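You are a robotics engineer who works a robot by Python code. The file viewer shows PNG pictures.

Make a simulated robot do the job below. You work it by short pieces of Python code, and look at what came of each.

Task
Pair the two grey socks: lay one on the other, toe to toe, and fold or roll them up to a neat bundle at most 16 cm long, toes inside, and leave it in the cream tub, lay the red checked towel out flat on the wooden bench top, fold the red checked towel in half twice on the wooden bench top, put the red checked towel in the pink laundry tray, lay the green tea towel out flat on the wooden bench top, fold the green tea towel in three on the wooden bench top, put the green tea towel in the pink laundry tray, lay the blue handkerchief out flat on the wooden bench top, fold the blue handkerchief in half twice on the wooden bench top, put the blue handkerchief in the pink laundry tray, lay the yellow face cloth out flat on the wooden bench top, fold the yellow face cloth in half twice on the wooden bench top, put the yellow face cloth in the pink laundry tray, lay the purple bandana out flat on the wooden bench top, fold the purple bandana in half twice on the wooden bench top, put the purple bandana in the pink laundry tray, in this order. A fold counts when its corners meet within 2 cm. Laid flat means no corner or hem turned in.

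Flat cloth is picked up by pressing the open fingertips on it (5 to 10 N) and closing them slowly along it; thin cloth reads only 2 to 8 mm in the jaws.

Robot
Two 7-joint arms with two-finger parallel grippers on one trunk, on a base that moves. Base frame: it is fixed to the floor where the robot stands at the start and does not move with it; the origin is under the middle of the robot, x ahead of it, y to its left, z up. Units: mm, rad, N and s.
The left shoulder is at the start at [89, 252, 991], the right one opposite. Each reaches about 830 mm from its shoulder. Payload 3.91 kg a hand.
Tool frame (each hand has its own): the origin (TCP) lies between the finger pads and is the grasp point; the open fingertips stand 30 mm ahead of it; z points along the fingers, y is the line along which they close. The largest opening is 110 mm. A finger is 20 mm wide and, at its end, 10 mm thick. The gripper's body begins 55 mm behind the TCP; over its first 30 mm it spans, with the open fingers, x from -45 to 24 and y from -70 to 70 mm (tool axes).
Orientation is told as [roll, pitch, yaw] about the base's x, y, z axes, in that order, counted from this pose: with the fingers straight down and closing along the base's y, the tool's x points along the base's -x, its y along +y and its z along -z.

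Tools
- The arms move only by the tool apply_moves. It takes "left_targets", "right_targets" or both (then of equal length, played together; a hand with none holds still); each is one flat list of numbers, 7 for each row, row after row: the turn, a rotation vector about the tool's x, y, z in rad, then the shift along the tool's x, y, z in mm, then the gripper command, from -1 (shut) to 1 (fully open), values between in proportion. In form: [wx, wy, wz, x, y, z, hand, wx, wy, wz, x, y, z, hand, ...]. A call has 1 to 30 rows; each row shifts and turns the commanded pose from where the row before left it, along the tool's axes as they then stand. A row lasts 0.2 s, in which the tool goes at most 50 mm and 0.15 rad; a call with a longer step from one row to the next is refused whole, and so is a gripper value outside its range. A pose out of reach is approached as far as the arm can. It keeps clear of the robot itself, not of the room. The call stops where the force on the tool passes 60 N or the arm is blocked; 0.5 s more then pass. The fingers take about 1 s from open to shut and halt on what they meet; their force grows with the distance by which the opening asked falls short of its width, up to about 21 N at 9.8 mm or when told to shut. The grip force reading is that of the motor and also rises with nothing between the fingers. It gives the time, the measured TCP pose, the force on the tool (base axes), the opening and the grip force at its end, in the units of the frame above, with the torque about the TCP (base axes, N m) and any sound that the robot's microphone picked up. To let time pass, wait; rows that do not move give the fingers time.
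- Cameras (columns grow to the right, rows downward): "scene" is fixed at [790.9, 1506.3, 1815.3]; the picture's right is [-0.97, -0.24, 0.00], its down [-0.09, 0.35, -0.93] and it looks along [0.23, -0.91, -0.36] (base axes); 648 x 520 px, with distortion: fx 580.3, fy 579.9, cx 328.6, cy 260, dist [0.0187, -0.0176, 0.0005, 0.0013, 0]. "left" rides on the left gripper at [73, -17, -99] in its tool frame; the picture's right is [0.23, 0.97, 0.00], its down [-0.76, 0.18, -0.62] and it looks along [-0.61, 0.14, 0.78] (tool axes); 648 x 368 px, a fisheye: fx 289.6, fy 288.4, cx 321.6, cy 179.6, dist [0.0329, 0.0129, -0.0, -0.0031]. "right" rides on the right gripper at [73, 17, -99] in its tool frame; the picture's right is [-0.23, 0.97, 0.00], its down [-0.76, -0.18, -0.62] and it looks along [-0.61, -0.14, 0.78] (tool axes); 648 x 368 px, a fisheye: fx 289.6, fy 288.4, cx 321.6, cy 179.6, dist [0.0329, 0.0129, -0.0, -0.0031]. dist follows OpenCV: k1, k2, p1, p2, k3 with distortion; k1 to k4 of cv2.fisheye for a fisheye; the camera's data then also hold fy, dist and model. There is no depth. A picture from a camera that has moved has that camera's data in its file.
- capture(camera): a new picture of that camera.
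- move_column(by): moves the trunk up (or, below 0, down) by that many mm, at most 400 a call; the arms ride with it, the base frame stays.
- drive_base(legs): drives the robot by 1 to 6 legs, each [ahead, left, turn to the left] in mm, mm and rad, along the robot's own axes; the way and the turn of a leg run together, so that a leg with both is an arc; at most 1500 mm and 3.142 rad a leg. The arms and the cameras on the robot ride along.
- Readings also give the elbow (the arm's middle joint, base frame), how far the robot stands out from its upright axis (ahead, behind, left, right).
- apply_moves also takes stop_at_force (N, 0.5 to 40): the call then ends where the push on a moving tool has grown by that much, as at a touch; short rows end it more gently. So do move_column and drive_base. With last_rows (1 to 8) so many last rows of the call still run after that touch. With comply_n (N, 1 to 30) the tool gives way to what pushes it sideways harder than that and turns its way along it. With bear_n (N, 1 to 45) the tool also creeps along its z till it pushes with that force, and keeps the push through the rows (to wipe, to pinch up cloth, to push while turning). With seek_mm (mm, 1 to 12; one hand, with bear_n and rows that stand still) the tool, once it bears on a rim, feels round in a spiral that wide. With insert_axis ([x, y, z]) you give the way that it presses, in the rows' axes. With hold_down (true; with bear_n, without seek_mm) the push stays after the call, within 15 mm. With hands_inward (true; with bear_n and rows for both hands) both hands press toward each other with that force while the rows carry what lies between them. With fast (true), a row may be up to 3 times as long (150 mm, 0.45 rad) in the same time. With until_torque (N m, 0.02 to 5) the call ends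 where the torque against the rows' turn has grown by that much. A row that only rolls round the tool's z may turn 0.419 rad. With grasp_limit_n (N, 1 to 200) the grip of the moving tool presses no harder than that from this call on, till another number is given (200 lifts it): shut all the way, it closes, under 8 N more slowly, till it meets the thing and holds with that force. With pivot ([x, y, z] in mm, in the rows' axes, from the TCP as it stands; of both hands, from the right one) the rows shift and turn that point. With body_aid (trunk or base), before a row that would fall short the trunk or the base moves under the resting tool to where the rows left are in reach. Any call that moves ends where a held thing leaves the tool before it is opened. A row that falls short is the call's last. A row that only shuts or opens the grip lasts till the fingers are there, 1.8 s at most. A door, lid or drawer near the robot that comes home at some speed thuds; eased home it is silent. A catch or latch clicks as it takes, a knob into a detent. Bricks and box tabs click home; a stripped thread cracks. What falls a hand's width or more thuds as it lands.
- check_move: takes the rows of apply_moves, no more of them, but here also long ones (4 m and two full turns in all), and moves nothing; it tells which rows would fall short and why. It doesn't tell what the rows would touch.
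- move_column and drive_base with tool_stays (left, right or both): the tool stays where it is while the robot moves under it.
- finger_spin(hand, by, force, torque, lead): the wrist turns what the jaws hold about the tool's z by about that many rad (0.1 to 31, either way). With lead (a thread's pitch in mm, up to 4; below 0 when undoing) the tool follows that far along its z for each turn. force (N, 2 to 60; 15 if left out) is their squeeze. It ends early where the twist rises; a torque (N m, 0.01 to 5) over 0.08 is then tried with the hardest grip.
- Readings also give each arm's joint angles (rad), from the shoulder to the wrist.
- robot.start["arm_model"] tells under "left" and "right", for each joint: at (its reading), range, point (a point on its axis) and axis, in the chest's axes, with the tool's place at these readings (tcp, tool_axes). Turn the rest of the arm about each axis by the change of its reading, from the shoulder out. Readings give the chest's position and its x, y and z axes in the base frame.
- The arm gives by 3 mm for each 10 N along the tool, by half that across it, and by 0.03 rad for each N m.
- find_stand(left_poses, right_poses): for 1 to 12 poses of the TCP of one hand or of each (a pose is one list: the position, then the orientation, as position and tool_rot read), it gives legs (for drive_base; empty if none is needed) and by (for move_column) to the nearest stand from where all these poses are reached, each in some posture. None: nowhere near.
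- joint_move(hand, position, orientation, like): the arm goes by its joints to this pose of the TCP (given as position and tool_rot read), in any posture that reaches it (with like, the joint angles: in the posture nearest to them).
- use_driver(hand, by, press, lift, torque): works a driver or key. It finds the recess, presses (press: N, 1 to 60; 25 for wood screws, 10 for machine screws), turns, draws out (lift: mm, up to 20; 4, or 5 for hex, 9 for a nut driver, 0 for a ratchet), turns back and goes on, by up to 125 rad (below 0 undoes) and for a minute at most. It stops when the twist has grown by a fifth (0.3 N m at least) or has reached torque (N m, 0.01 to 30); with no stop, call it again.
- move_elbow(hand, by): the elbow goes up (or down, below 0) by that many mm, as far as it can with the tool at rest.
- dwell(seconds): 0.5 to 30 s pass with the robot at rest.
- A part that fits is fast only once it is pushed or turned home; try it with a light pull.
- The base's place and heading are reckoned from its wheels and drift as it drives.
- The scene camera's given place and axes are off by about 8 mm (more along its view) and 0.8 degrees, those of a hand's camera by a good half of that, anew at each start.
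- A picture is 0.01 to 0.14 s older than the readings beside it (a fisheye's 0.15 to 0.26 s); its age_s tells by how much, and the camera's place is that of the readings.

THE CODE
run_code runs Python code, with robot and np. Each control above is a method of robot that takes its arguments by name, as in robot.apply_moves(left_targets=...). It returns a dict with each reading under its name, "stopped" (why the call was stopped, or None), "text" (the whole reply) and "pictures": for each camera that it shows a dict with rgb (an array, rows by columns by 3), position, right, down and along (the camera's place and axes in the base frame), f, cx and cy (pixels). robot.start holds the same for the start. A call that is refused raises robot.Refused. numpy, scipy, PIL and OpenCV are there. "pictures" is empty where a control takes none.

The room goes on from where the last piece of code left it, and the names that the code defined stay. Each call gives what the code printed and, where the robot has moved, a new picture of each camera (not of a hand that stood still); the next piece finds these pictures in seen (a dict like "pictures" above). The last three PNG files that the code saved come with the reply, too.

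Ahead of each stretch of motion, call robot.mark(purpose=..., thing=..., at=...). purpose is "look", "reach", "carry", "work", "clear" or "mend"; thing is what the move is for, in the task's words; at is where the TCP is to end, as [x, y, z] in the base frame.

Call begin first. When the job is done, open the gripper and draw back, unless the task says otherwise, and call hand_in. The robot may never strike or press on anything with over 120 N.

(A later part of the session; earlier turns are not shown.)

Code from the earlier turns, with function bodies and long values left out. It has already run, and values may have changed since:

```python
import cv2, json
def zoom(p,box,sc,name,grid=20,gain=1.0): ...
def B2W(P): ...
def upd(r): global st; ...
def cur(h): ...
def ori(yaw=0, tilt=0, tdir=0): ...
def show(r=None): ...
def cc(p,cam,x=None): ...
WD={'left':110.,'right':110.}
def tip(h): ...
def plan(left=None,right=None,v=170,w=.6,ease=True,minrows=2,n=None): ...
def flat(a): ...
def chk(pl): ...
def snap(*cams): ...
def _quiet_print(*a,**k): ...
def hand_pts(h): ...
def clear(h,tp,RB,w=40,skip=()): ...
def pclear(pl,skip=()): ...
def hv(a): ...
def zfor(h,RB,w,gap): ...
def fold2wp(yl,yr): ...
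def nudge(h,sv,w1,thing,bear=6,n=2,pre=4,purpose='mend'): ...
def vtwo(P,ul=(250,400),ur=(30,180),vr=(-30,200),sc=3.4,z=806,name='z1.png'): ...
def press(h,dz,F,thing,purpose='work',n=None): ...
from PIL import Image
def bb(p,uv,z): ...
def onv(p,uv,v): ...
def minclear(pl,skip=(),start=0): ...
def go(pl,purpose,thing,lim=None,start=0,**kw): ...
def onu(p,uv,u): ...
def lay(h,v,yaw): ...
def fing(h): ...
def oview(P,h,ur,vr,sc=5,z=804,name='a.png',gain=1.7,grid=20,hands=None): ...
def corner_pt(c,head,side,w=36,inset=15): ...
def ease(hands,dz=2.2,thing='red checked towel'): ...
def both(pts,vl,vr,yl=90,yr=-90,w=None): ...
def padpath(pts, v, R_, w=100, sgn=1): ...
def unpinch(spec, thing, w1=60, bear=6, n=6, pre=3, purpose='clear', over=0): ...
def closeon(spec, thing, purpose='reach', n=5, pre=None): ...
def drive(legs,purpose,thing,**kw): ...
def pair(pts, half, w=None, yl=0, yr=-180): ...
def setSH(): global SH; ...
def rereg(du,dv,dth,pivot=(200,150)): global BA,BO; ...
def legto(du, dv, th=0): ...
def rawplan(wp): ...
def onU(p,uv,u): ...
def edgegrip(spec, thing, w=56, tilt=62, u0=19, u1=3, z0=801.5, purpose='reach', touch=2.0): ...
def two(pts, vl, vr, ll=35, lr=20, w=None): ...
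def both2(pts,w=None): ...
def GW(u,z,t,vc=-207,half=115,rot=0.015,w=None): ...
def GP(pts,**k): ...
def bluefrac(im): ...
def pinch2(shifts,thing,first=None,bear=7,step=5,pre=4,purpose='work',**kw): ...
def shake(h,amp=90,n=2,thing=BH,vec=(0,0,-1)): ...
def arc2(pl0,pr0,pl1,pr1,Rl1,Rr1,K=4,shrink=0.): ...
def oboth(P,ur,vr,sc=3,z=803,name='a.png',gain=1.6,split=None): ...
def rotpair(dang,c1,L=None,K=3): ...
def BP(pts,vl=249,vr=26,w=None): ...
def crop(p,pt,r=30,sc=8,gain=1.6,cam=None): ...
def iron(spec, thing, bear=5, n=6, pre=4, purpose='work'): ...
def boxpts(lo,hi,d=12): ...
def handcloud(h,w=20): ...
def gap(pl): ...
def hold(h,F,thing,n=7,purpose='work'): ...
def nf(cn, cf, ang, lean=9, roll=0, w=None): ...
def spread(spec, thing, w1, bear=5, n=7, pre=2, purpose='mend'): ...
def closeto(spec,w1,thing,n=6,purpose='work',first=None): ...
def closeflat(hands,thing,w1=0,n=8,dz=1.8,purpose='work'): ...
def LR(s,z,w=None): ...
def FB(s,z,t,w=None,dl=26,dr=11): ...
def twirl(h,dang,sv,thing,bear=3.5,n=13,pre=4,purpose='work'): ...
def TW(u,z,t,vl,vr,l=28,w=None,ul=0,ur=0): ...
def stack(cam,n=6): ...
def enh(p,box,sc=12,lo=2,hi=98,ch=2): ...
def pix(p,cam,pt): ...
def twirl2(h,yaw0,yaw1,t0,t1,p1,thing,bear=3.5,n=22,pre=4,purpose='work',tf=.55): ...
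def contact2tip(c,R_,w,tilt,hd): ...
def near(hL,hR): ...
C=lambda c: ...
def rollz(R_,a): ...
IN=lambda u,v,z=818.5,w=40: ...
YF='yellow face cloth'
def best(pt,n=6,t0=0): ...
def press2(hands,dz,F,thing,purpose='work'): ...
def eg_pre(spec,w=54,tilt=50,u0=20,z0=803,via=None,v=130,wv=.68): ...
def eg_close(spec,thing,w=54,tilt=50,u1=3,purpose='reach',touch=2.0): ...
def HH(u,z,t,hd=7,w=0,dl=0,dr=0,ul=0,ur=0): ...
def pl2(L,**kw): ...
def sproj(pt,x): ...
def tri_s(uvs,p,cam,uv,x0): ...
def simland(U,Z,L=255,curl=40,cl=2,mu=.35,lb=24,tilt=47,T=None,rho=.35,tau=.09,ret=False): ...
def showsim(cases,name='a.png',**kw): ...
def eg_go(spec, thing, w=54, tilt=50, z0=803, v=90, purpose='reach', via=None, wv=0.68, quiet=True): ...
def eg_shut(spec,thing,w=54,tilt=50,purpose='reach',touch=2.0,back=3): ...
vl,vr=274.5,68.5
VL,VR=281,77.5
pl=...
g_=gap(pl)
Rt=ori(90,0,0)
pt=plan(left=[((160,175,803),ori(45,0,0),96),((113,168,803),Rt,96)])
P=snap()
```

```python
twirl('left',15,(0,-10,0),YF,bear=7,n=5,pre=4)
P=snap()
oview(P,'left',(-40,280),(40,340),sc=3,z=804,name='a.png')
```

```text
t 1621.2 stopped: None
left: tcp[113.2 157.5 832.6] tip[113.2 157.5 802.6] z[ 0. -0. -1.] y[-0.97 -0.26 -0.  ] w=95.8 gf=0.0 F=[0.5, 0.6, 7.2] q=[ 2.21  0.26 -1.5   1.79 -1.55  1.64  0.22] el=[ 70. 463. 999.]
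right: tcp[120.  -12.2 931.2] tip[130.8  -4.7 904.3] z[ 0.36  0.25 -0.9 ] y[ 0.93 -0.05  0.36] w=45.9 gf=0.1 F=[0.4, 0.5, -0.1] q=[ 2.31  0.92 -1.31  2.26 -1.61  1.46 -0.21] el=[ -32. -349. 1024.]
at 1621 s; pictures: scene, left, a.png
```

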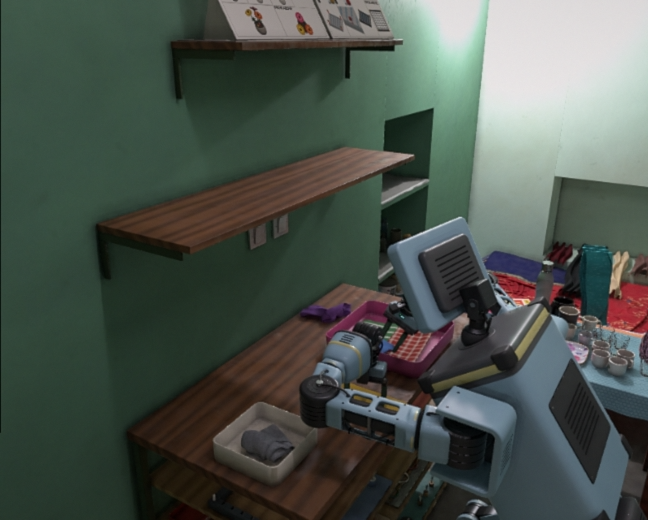

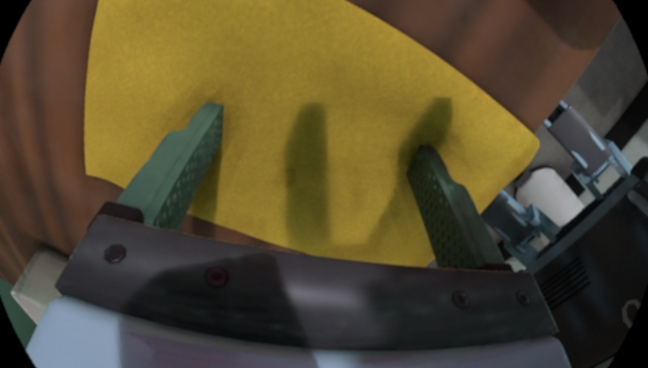

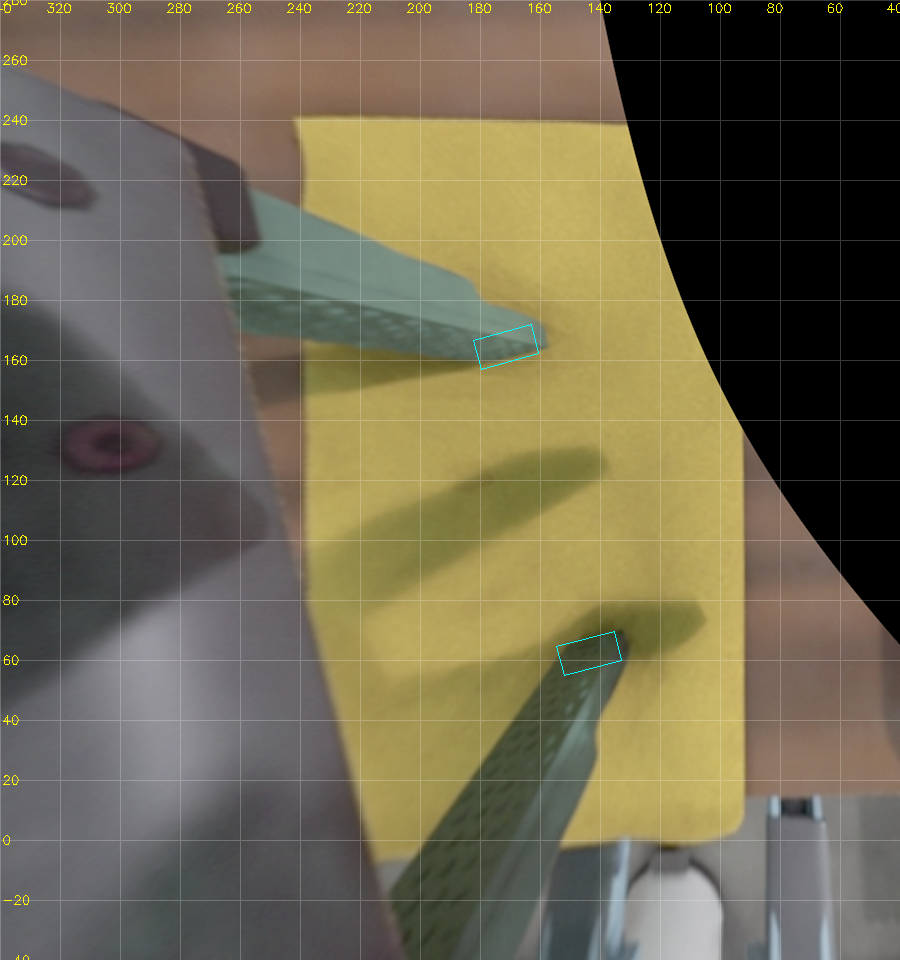

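```python
pl=plan(left=[((113,160,828),None,90),((120,222,878),ori(90,14,-55),56)],v=170);g_=gap(pl);assert min(g_)>15,g_
go(pl,'clear',YF,quiet=True)
drive([legto(-222,0)],'reach',YF)
W_=[TW(-25,866,35,232,72,l=22,w=52),TW(-26,818,48,222,104,l=22,w=52)]
pl=pl2(W_,v=130,w=.7);g_=gap(pl);print(g_);assert min(g_)>12
go(pl,'reach',YF,lim=dict(ftip=-40))
P=snap()
oboth(P,(-60,260),(40,300),sc=3,z=803)
Image.fromarray(np.hstack([cv2.resize(P[h]['rgb'][0:240,170:470],None,fx=2.6,fy=2.6) for h in('left','right')])).save('b.png')
```

```text
{'l.reach': 447, 'l.ftip': 10.8}
base offset [-217.7   -0.1] heading 0.003 dz 3
t 1624.6 stopped: None
left: tcp[-38.4 228.4 903.8] tip[-34.1 222.6 874.7] z[ 0.14 -0.19 -0.97] y[-0.99 -0.01 -0.14] w=56.2 gf=0.1 F=[-0.1, -0.3, -0.5] q=[ 2.25  0.57 -1.33  2.04 -1.54  1.58 -0.1 ] el=[-119.  560. 1015.]
right: tcp[-33.3 -13.5 931.8] tip[-22.5  -5.9 904.9] z[ 0.36  0.25 -0.9 ] y[ 0.93 -0.05  0.36] w=45.9 gf=0.1 F=[0.0, -0.6, 0.2] q=[ 2.31  0.92 -1.31  2.26 -1.61  1.46 -0.21] el=[-185. -347. 1025.]
[92, 86, 77, 70, 62, 43, 29, 24]
{'l.reach': 373, 'l.ftip': -12.3, 'r.reach': 322, 'r.ftip': -12.3}
rows 8
t 1627.1 stopped: None
left: tcp[-48.3 233.9 834. ] tip[-27.7 222.6 815.3] z[ 0.69 -0.37 -0.62] y[-0.67 -0.   -0.74] w=51.6 gf=0.0 F=[0.0, -0.3, -0.3] q=[ 1.96  0.76 -1.52  2.5  -2.62  1.36  0.06] el=[-159.  611.  935.]
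right: tcp[-47.   92.8 835.6] tip[-26.4 104.1 816.9] z[ 0.69  0.38 -0.62] y[ 0.67 -0.    0.74] w=52.3 gf=0.0 F=[-0.4, 0.3, 0.8] q=[ 2.02  0.68 -1.57  2.48 -2.62  1.39  0.13] el=[-133. -284.  947.]
at 1627 s; pictures: scene, right, left, a.png, b.png
```

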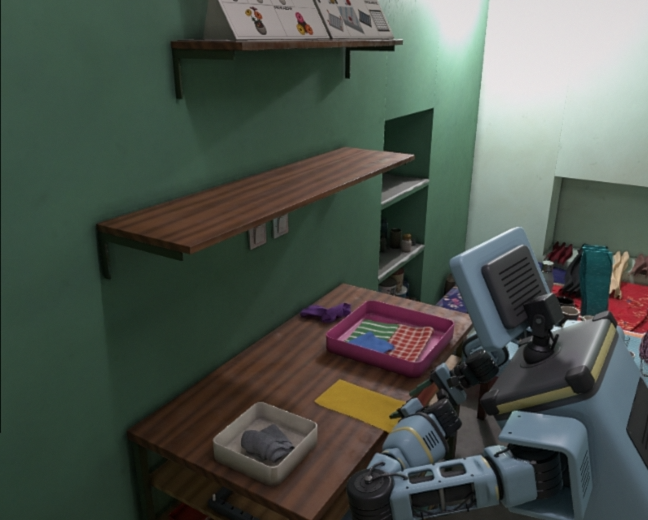

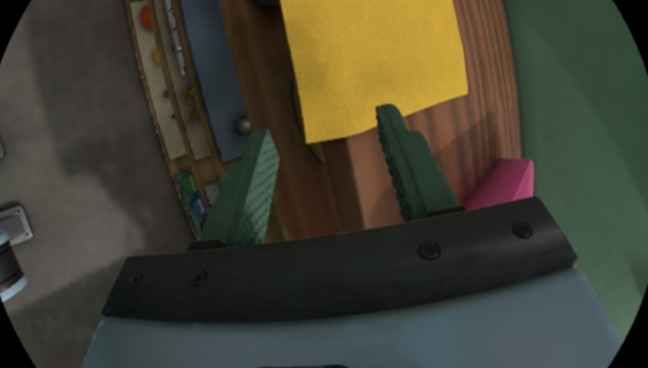

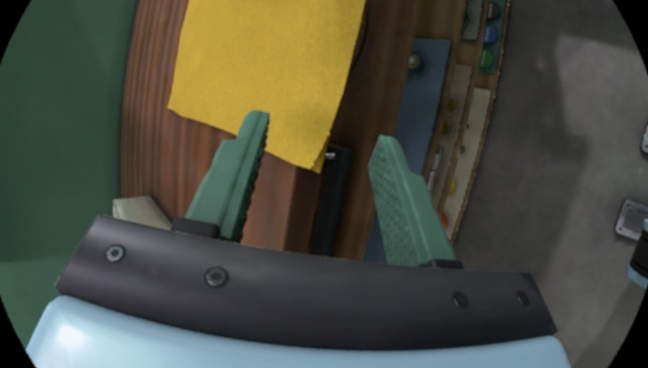

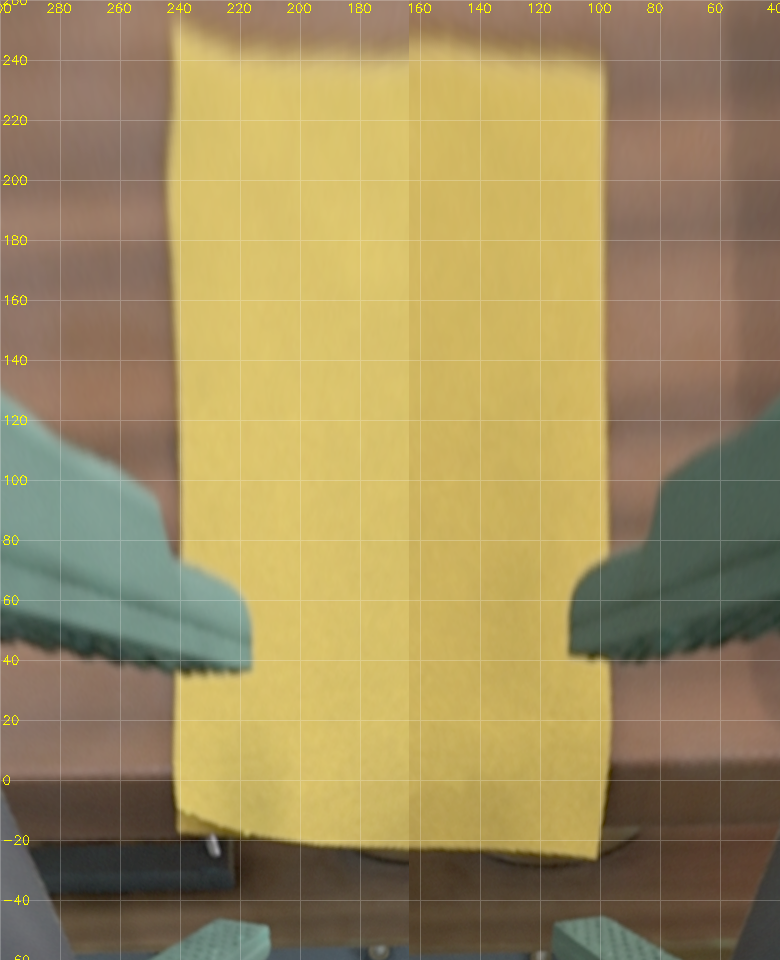

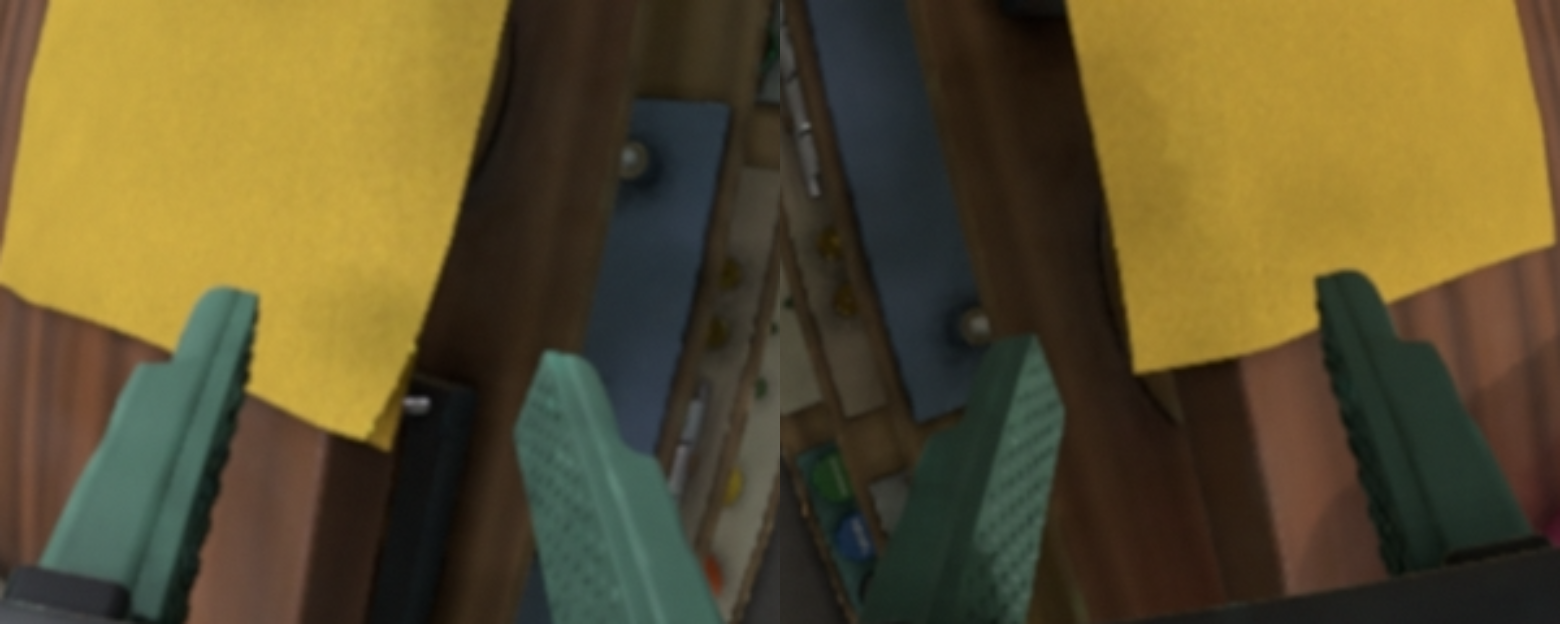

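```python
pl=pl2([TW(-12,803,51,220,113,l=25,w=50),TW(0,797,52,218,117,l=25,w=48)],v=90,w=.7);g_=gap(pl);print(g_);assert min(g_)>12
go(pl,'reach',YF,lim=dict(ftip=-40),quiet=True)
closeon({'left':(2.5,0,5),'right':(3,0,5)},YF,n=5)
P=snap()
oboth(P,(-60,260),(40,300),sc=3,z=803)
Image.fromarray(np.hstack([cv2.resize(P[h]['rgb'][0:240,170:470],None,fx=2.6,fy=2.6) for h in('left','right')])).save('b.png')
```

```text
[25, 27, 24, 22]
{'l.reach': 276, 'l.ftip': -33.4, 'r.reach': 288, 'r.ftip': -33.4}
t 1630.4 stopped: None
left: tcp[-17.7 231.2 823.5] tip[  3.9 218.5 807. ] z[ 0.72 -0.42 -0.55] y[-0.61 -0.   -0.79] w=2.6 gf=10.4 F=[-0.9, 0.9, 5.1] q=[ 1.91  0.78 -1.53  2.42 -2.75  1.2   0.  ] el=[-169.  619.  923.]
right: tcp[-17.7 105.4 820.1] tip[  3.9 118.  803.5] z[ 0.72  0.42 -0.55] y[ 0.61 -0.    0.79] w=13.4 gf=15.9 F=[0.0, 0.2, -0.7] q=[ 1.98  0.67 -1.61  2.38 -2.77  1.25  0.09] el=[-136. -281.  931.]
at 1630 s; pictures: scene, right, left, a.png, b.png
```

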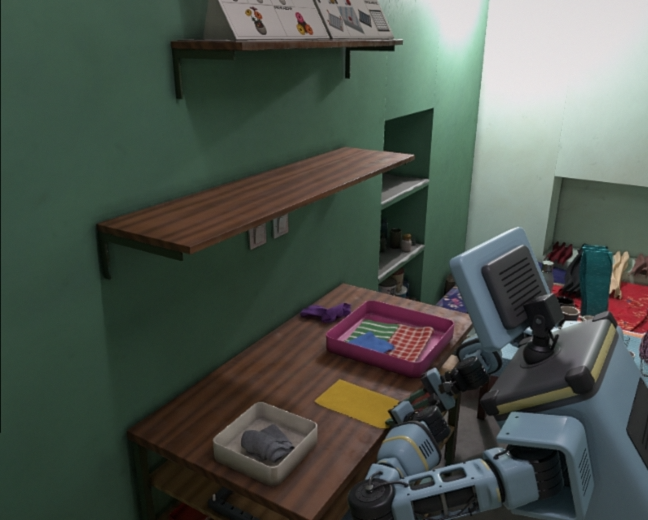

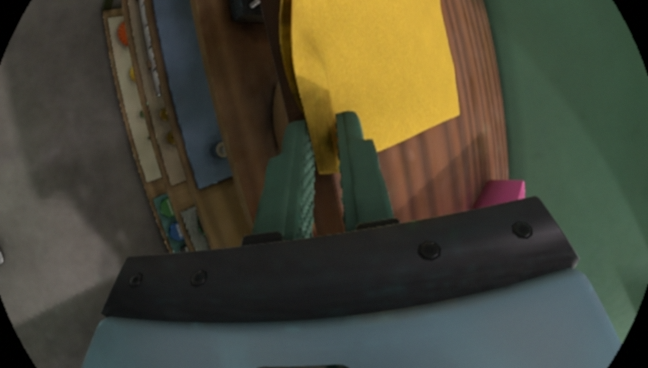

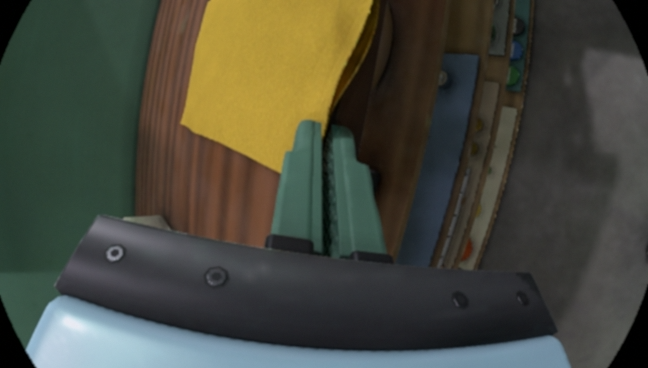

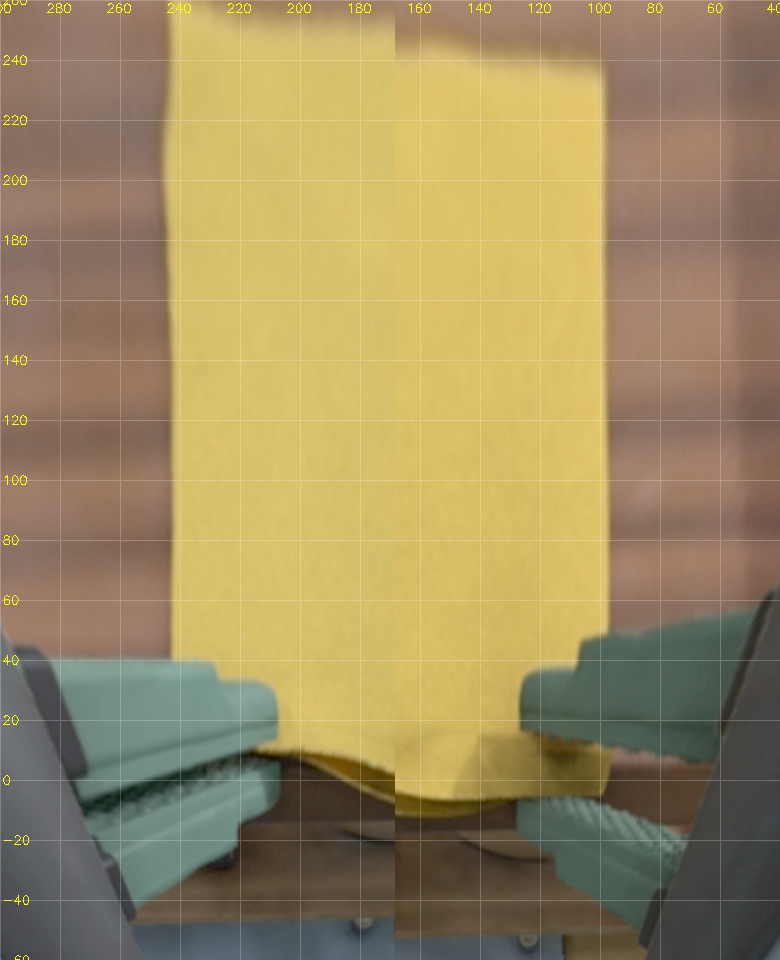

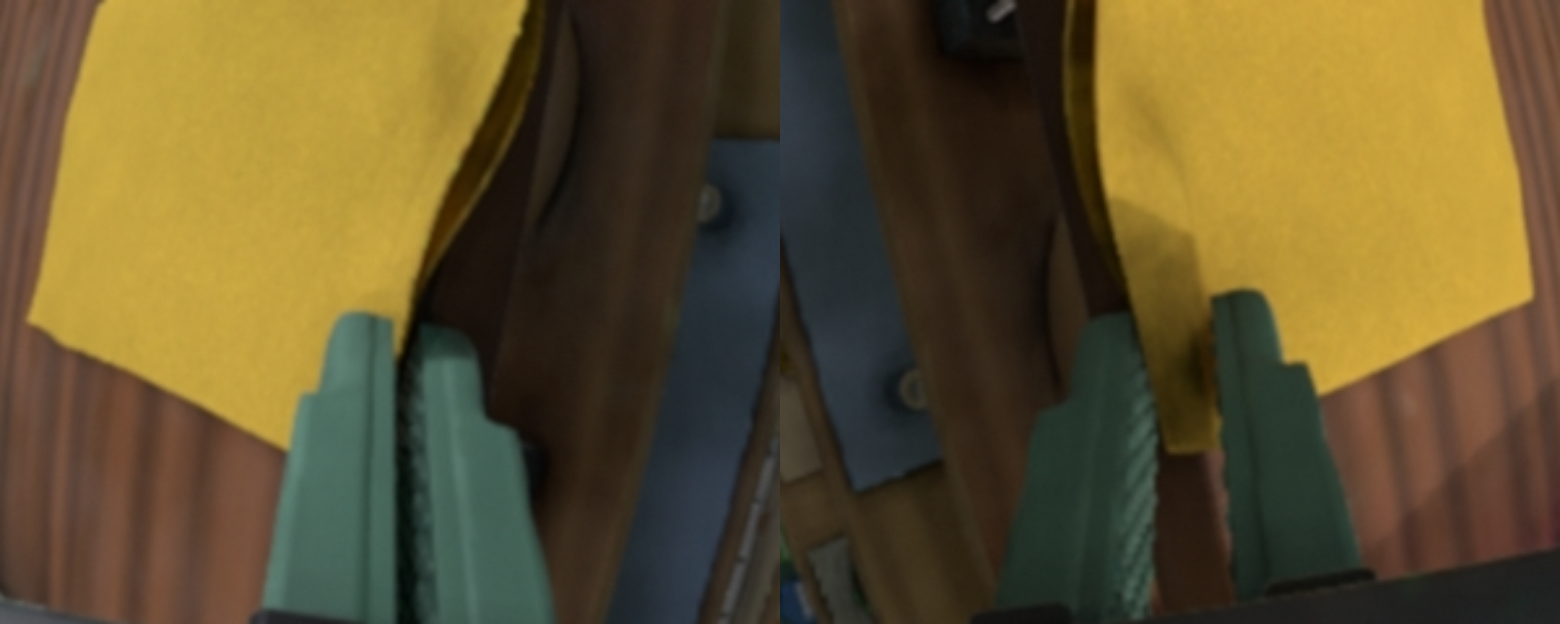

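```python
a={}
for h,d in(('left',(-1,0,2)),('right',(-3,0,5))):
    dd=cur(h)[1].T@np.array(d,float)/2;a[h+'_targets']=flat([[0,0,0,*dd,-1]]*2+[[0]*6+[-1]]*2)
robot.mark(purpose='reach',thing=YF,at=flat(B2W(cur('right')[0]+[-3,0,5])));upd(robot.apply_moves(**a));show()
P=snap('left','right')
Image.fromarray(np.hstack([cv2.resize(P[h]['rgb'][0:240,170:470],None,fx=2.6,fy=2.6) for h in('left','right')])).save('b.png')
```

```text
t 1631.3 stopped: None
left: tcp[-18.3 229.7 824.3] tip[  3.3 217.  807.8] z[ 0.72 -0.42 -0.55] y[-0.61 -0.01 -0.79] w=2.4 gf=10.2 F=[0.7, -0.4, 3.5] q=[ 1.91  0.78 -1.53  2.42 -2.75  1.21  0.  ] el=[-169.  619.  923.]
right: tcp[-20.4 104.9 824.2] tip[  1.1 117.6 807.5] z[ 0.72  0.42 -0.56] y[ 0.61 -0.    0.79] w=13.4 gf=16.1 F=[-0.2, -0.1, -0.5] q=[ 1.98  0.67 -1.6   2.39 -2.75  1.27  0.09] el=[-138. -281.  934.]
at 1631 s; pictures: scene, right, b.png
```

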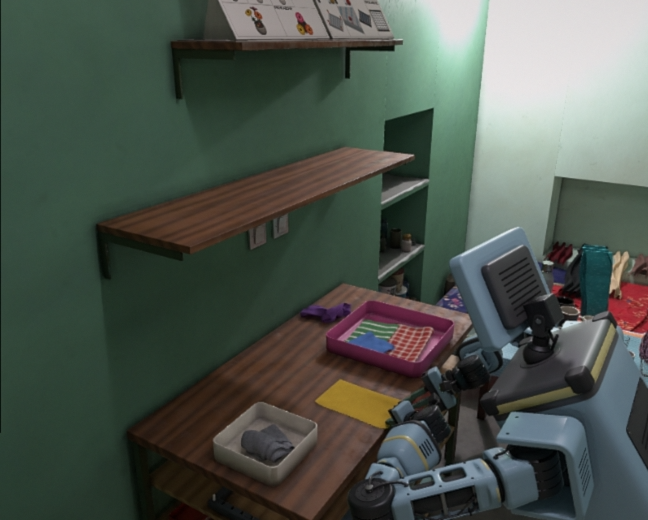

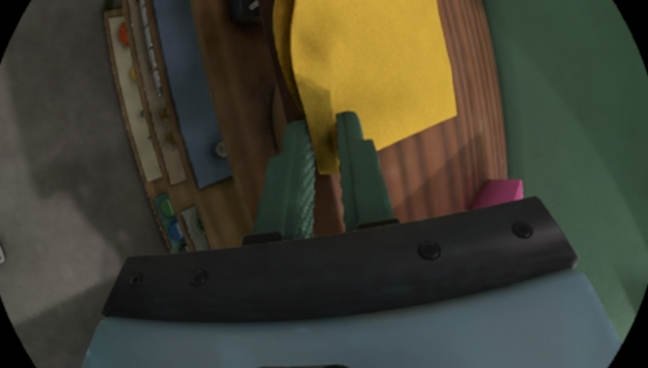

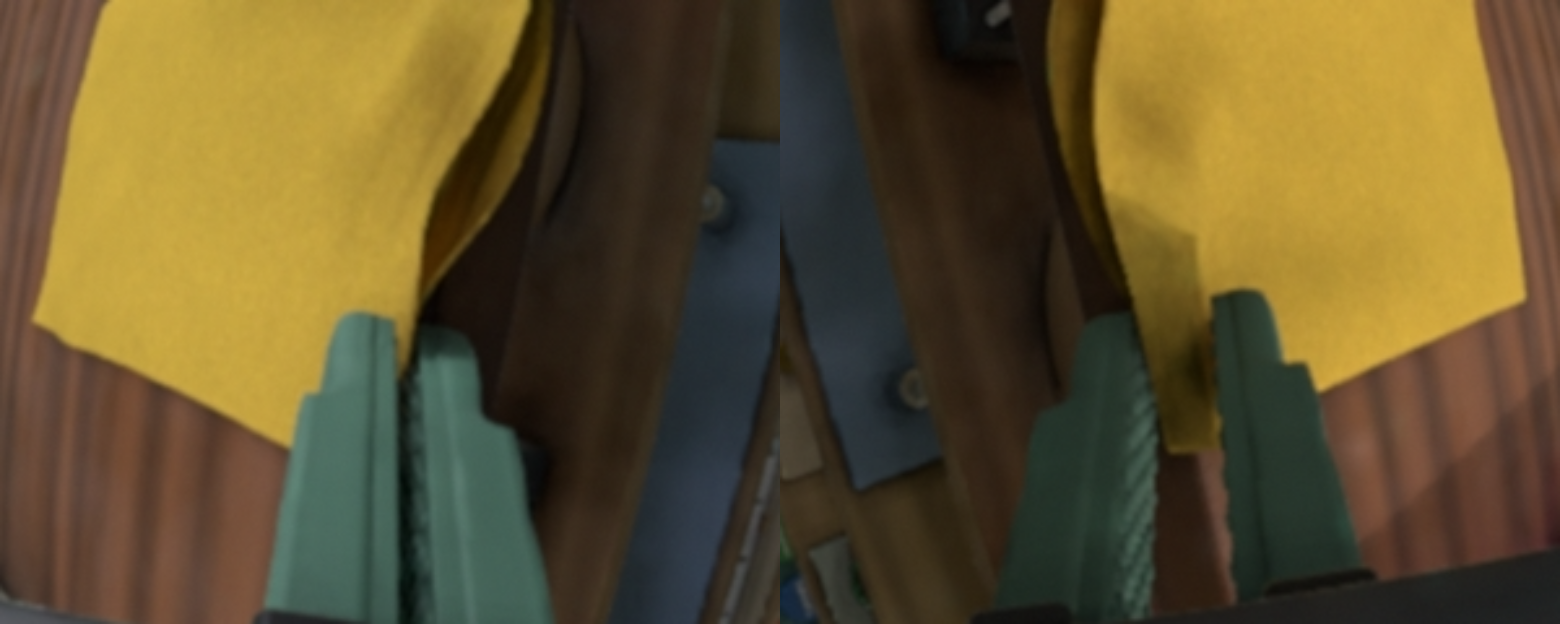

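```python
show()
P=snap()
Image.fromarray(np.vstack([cv2.resize(P['left']['rgb'],None,fx=1.6,fy=1.6),cv2.resize(P['right']['rgb'],None,fx=1.6,fy=1.6)])).save('a.png')
Image.fromarray(cv2.resize(P['scene']['rgb'],None,fx=2,fy=2,interpolation=cv2.INTER_CUBIC)).save('b.png')
```

```text
t 1631.3 stopped: None
left: tcp[-18.3 229.7 824.3] tip[  3.3 217.  807.8] z[ 0.72 -0.42 -0.55] y[-0.61 -0.01 -0.79] w=2.4 gf=10.2 F=[0.7, -0.4, 3.5] q=[ 1.91  0.78 -1.53  2.42 -2.75  1.21  0.  ] el=[-169.  619.  923.]
right: tcp[-20.4 104.9 824.2] tip[  1.1 117.6 807.5] z[ 0.72  0.42 -0.56] y[ 0.61 -0.    0.79] w=13.4 gf=16.1 F=[-0.2, -0.1, -0.5] q=[ 1.98  0.67 -1.6   2.39 -2.75  1.27  0.09] el=[-138. -281.  934.]
at 1631 s; pictures: a.png, b.png
```

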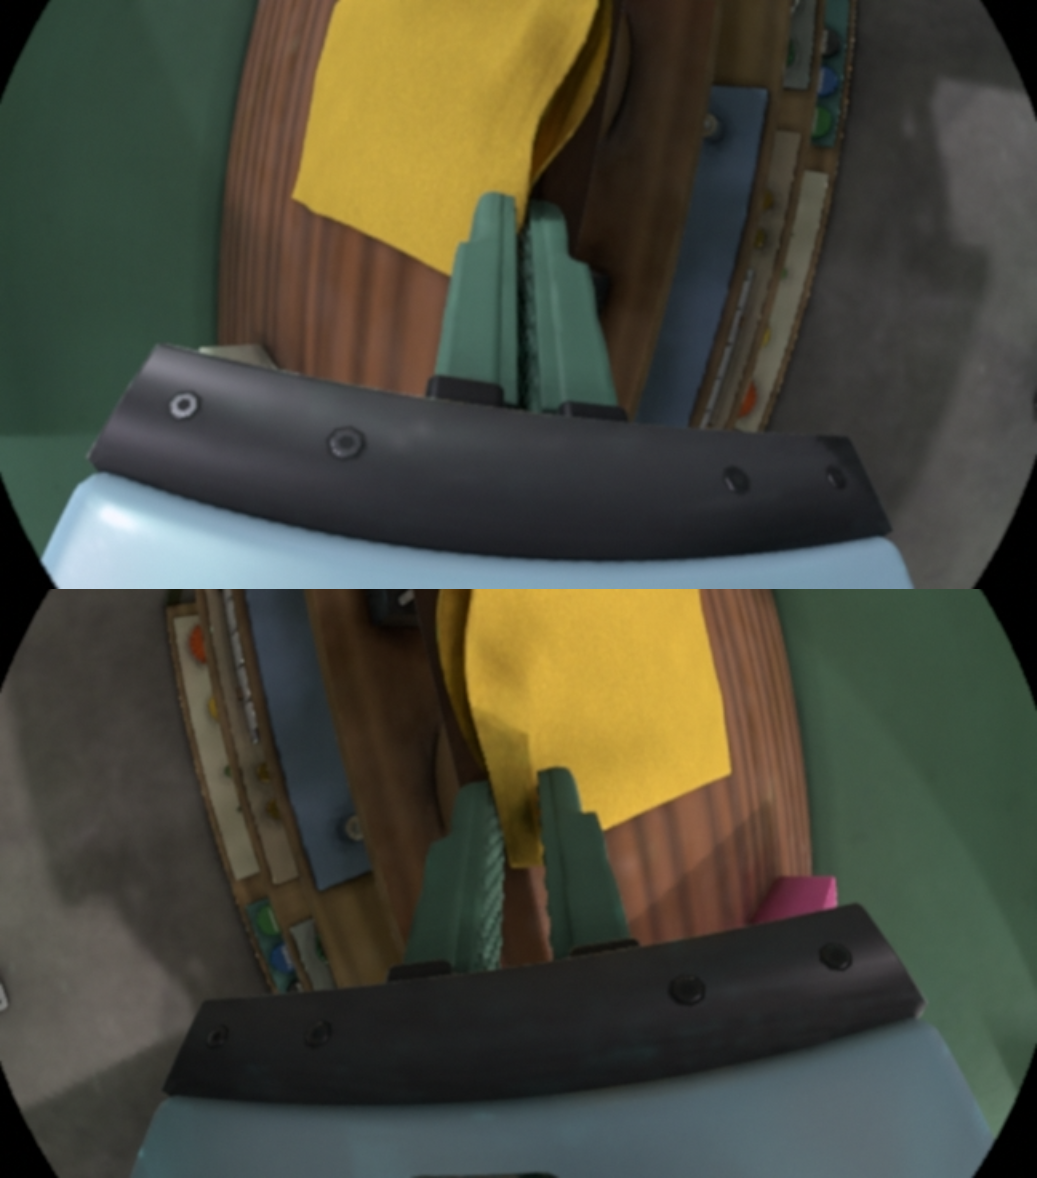

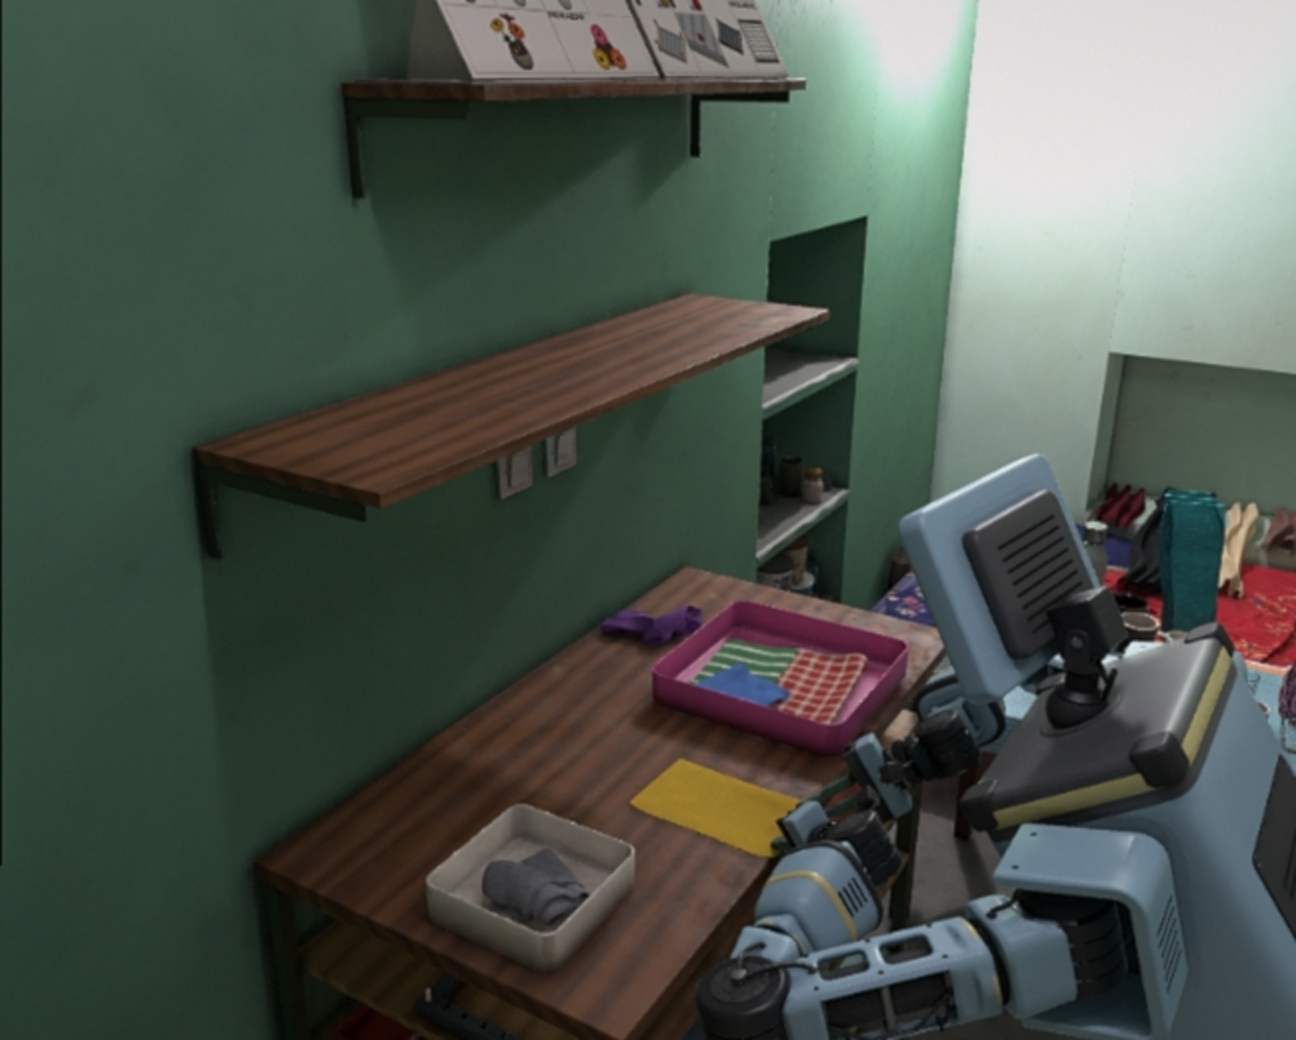

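```python
p=stack('right',4);p['rgb']=p['rgb'].astype(np.uint8)
zoom(p,(240,0,420,250),5,'a.png',gain=1.5)
print(vl,vr)
```

```text
274.5 68.5
at 1631 s; pictures: a.png
```

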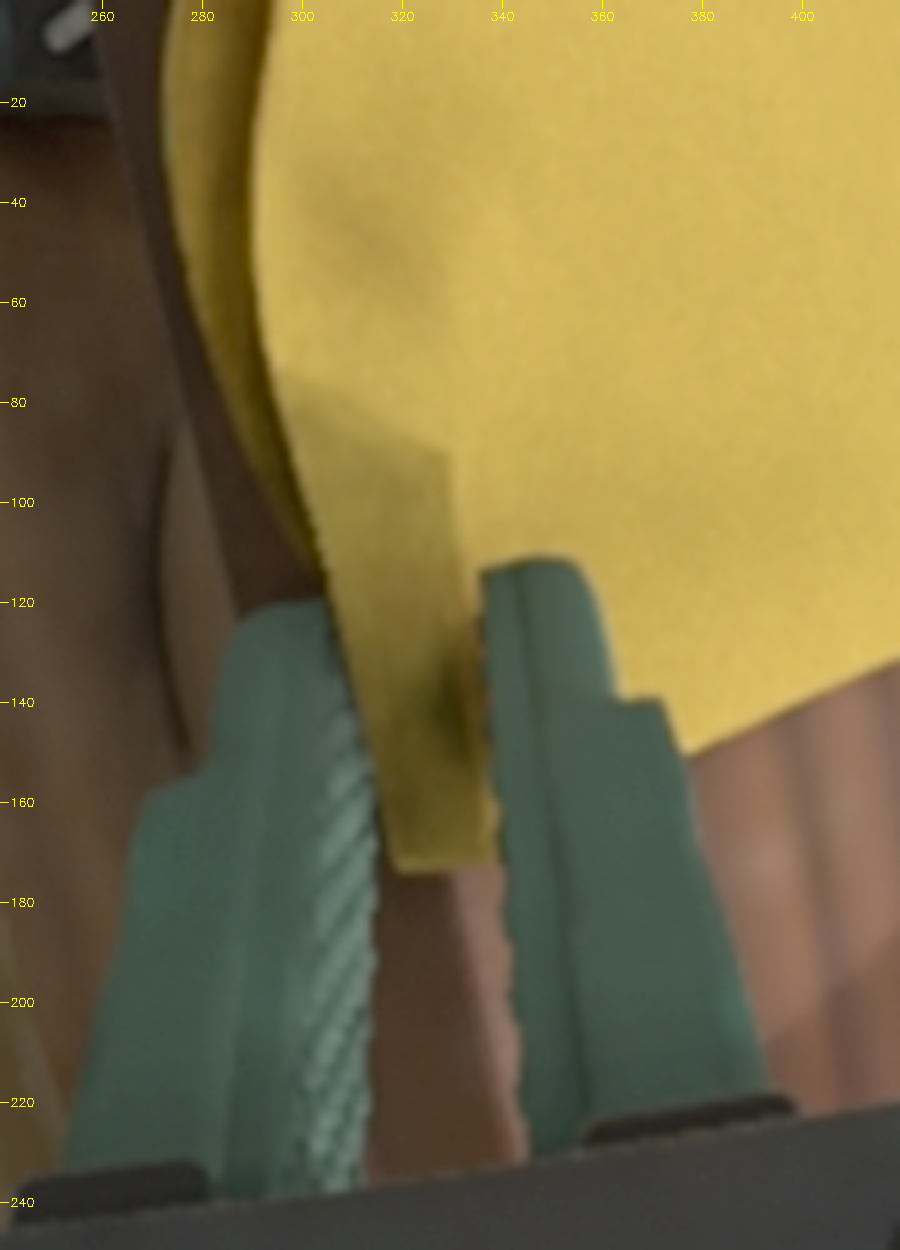

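```python
R_=cur('right')[1];y=R_[:,1];t0=tip('right');print(t0,y)
WD['right']=13.4
pl=plan(right=[(t0+y*(30-13.4)/2+[-3,0,2],R_,30)],v=40)
print(gap(pl));go(pl,'mend','yellow face cloth',lim=dict(ftip=-40,bench=-40))
p=stack('right',4);p['rgb']=p['rgb'].astype(np.uint8)
zoom(p,(240,0,420,250),5,'a.png',gain=1.5)
```

```text
[  1.07509241 117.55831012 807.54309153] [ 0.61348014 -0.00381875  0.78970092]
[20, 21, 21]
{'r.reach': 287, 'r.ftip': -8.8}
rows 3
t 1632.2 stopped: None
left: tcp[-18.4 229.7 824.4] tip[  3.2 217.  807.9] z[ 0.72 -0.42 -0.55] y[-0.61 -0.01 -0.79] w=2.4 gf=10.1 F=[0.1, 0.0, 3.2] q=[ 1.91  0.78 -1.53  2.42 -2.75  1.21  0.  ] el=[-169.  619.  923.]
right: tcp[-16.4 106.  832.7] tip[  5.1 118.6 816. ] z[ 0.72  0.42 -0.56] y[ 0.61 -0.    0.79] w=29.7 gf=0.1 F=[0.3, -0.2, 0.9] q=[ 2.    0.67 -1.59  2.39 -2.72  1.27  0.08] el=[-137. -285.  939.]
at 1632 s; pictures: scene, right, a.png
```

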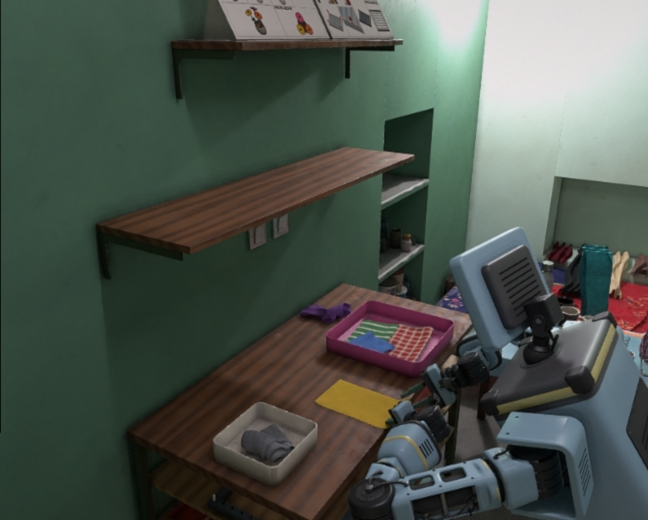

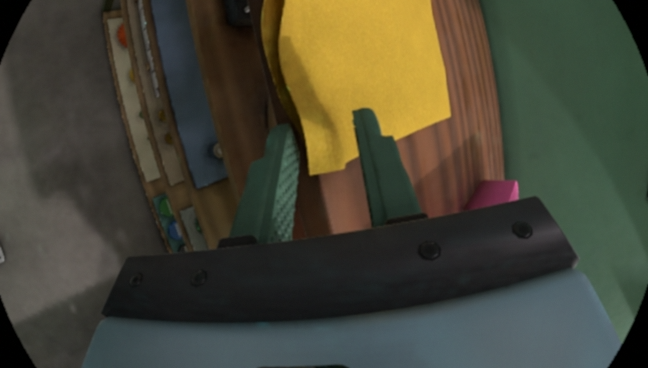

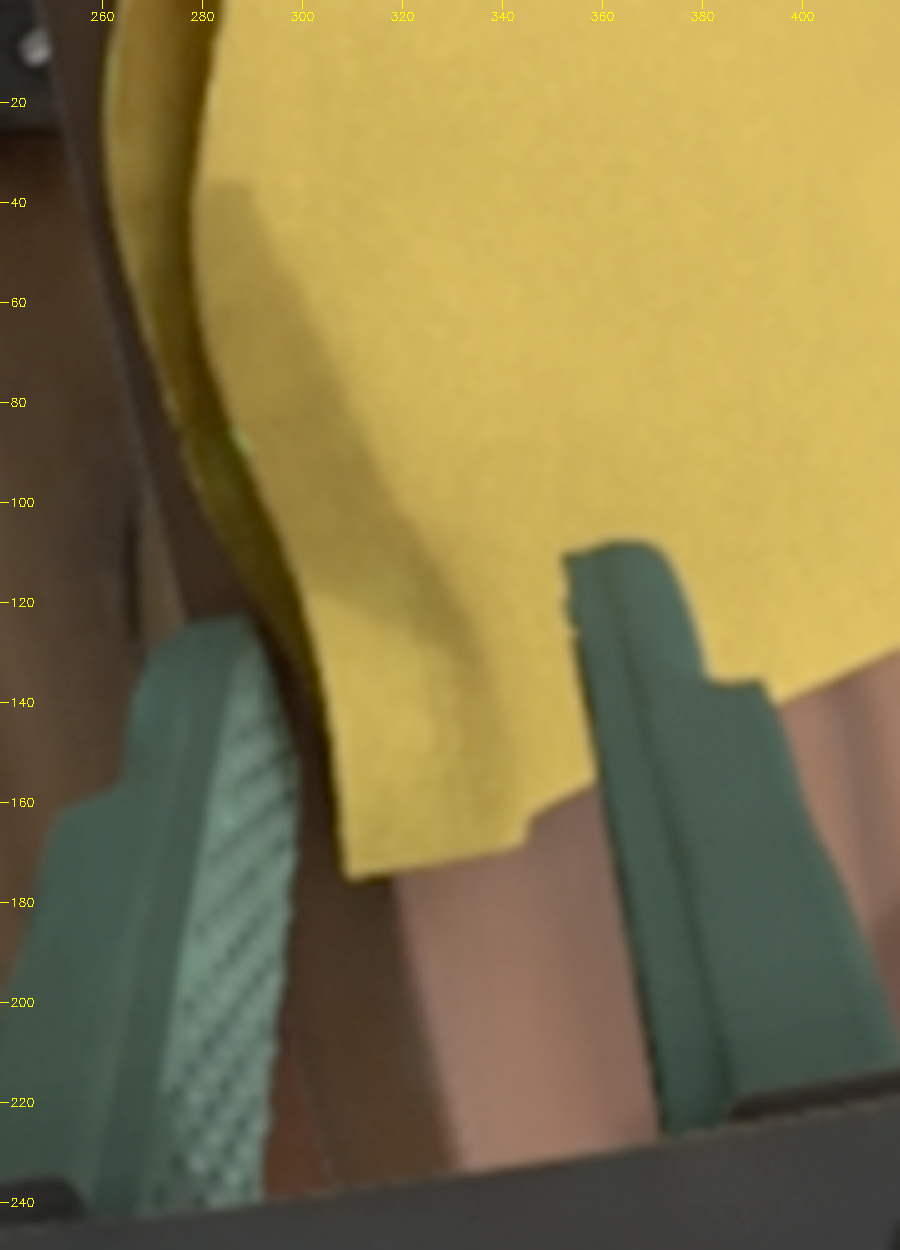

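```python
P=snap();pr=cc(p,'right')
for uv in [(310,175),(344,168),(346,163),(358,156),(305,140),(300,118),(288,85),(279,50)]:
    print(uv,[tuple(bb(pr,uv,z)) for z in (802,808,814)])
print(fing('right'))
ps=stack('scene',6);ps['rgb']=ps['rgb'].astype(np.uint8)
zoom(ps,(350,360,450,450),10,'a.png',gain=1.5)
pl_=stack('left',4);pl_['rgb']=pl_['rgb'].astype(np.uint8)
zoom(pl_,(260,0,440,200),5,'b.png',gain=1.5)
print(pix(pl_,'left',(-5,105,808)),pix(ps,'scene',(-5,105,808)))
```

```text
(310, 175) [(np.float64(1.0), np.float64(97.0), np.float64(802.0)), (np.float64(-4.0), np.float64(98.0), np.float64(808.0)), (np.float64(-10.0), np.float64(100.0), np.float64(814.0))]
(344, 168) [(np.float64(30.0), np.float64(92.0), np.float64(802.0)), (np.float64(23.0), np.float64(94.0), np.float64(808.0)), (np.float64(17.0), np.float64(96.0), np.float64(814.0))]
(346, 163) [(np.float64(33.0), np.float64(95.0), np.float64(802.0)), (np.float64(26.0), np.float64(97.0), np.float64(808.0)), (np.float64(19.0), np.float64(98.0), np.float64(814.0))]
(358, 156) [(np.float64(47.0), np.float64(96.0), np.float64(802.0)), (np.float64(39.0), np.float64(98.0), np.float64(808.0)), (np.float64(31.0), np.float64(99.0), np.float64(814.0))]
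(305, 140) [(np.float64(3.0), np.float64(116.0), np.float64(802.0)), (np.float64(-2.0), np.float64(117.0), np.float64(808.0)), (np.float64(-8.0), np.float64(118.0), np.float64(814.0))]
(300, 118) [(np.float64(3.0), np.float64(129.0), np.float64(802.0)), (np.float64(-2.0), np.float64(129.0), np.float64(808.0)), (np.float64(-8.0), np.float64(129.0), np.float64(814.0))]
(288, 85) [(np.float64(-0.0), np.float64(148.0), np.float64(802.0)), (np.float64(-5.0), np.float64(147.0), np.float64(808.0)), (np.float64(-11.0), np.float64(146.0), np.float64(814.0))]
(279, 50) [(np.float64(-1.0), np.float64(167.0), np.float64(802.0)), (np.float64(-6.0), np.float64(165.0), np.float64(808.0)), (np.float64(-12.0), np.float64(163.0), np.float64(814.0))]
[[array([ -0.66476779, 109.6084304 , 801.70659246]), array([ -7.2698307 , 127.75054787, 806.92547335]), array([-13.40463207, 127.78873533, 799.02846418]), array([ -6.79956916, 109.64661786, 793.80958328])], [array([ 17.55559227, 109.49501365, 825.16070971]), array([ 10.95052936, 127.63713112, 830.3795906 ]), array([ 17.08533073, 127.59894366, 838.27659978]), array([ 23.69039364, 109.4568262 , 833.05771888])]]
[378.53473588 -63.35458059] [405.0216954  412.48724602]
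at 1632 s; pictures: a.png, b.png
```

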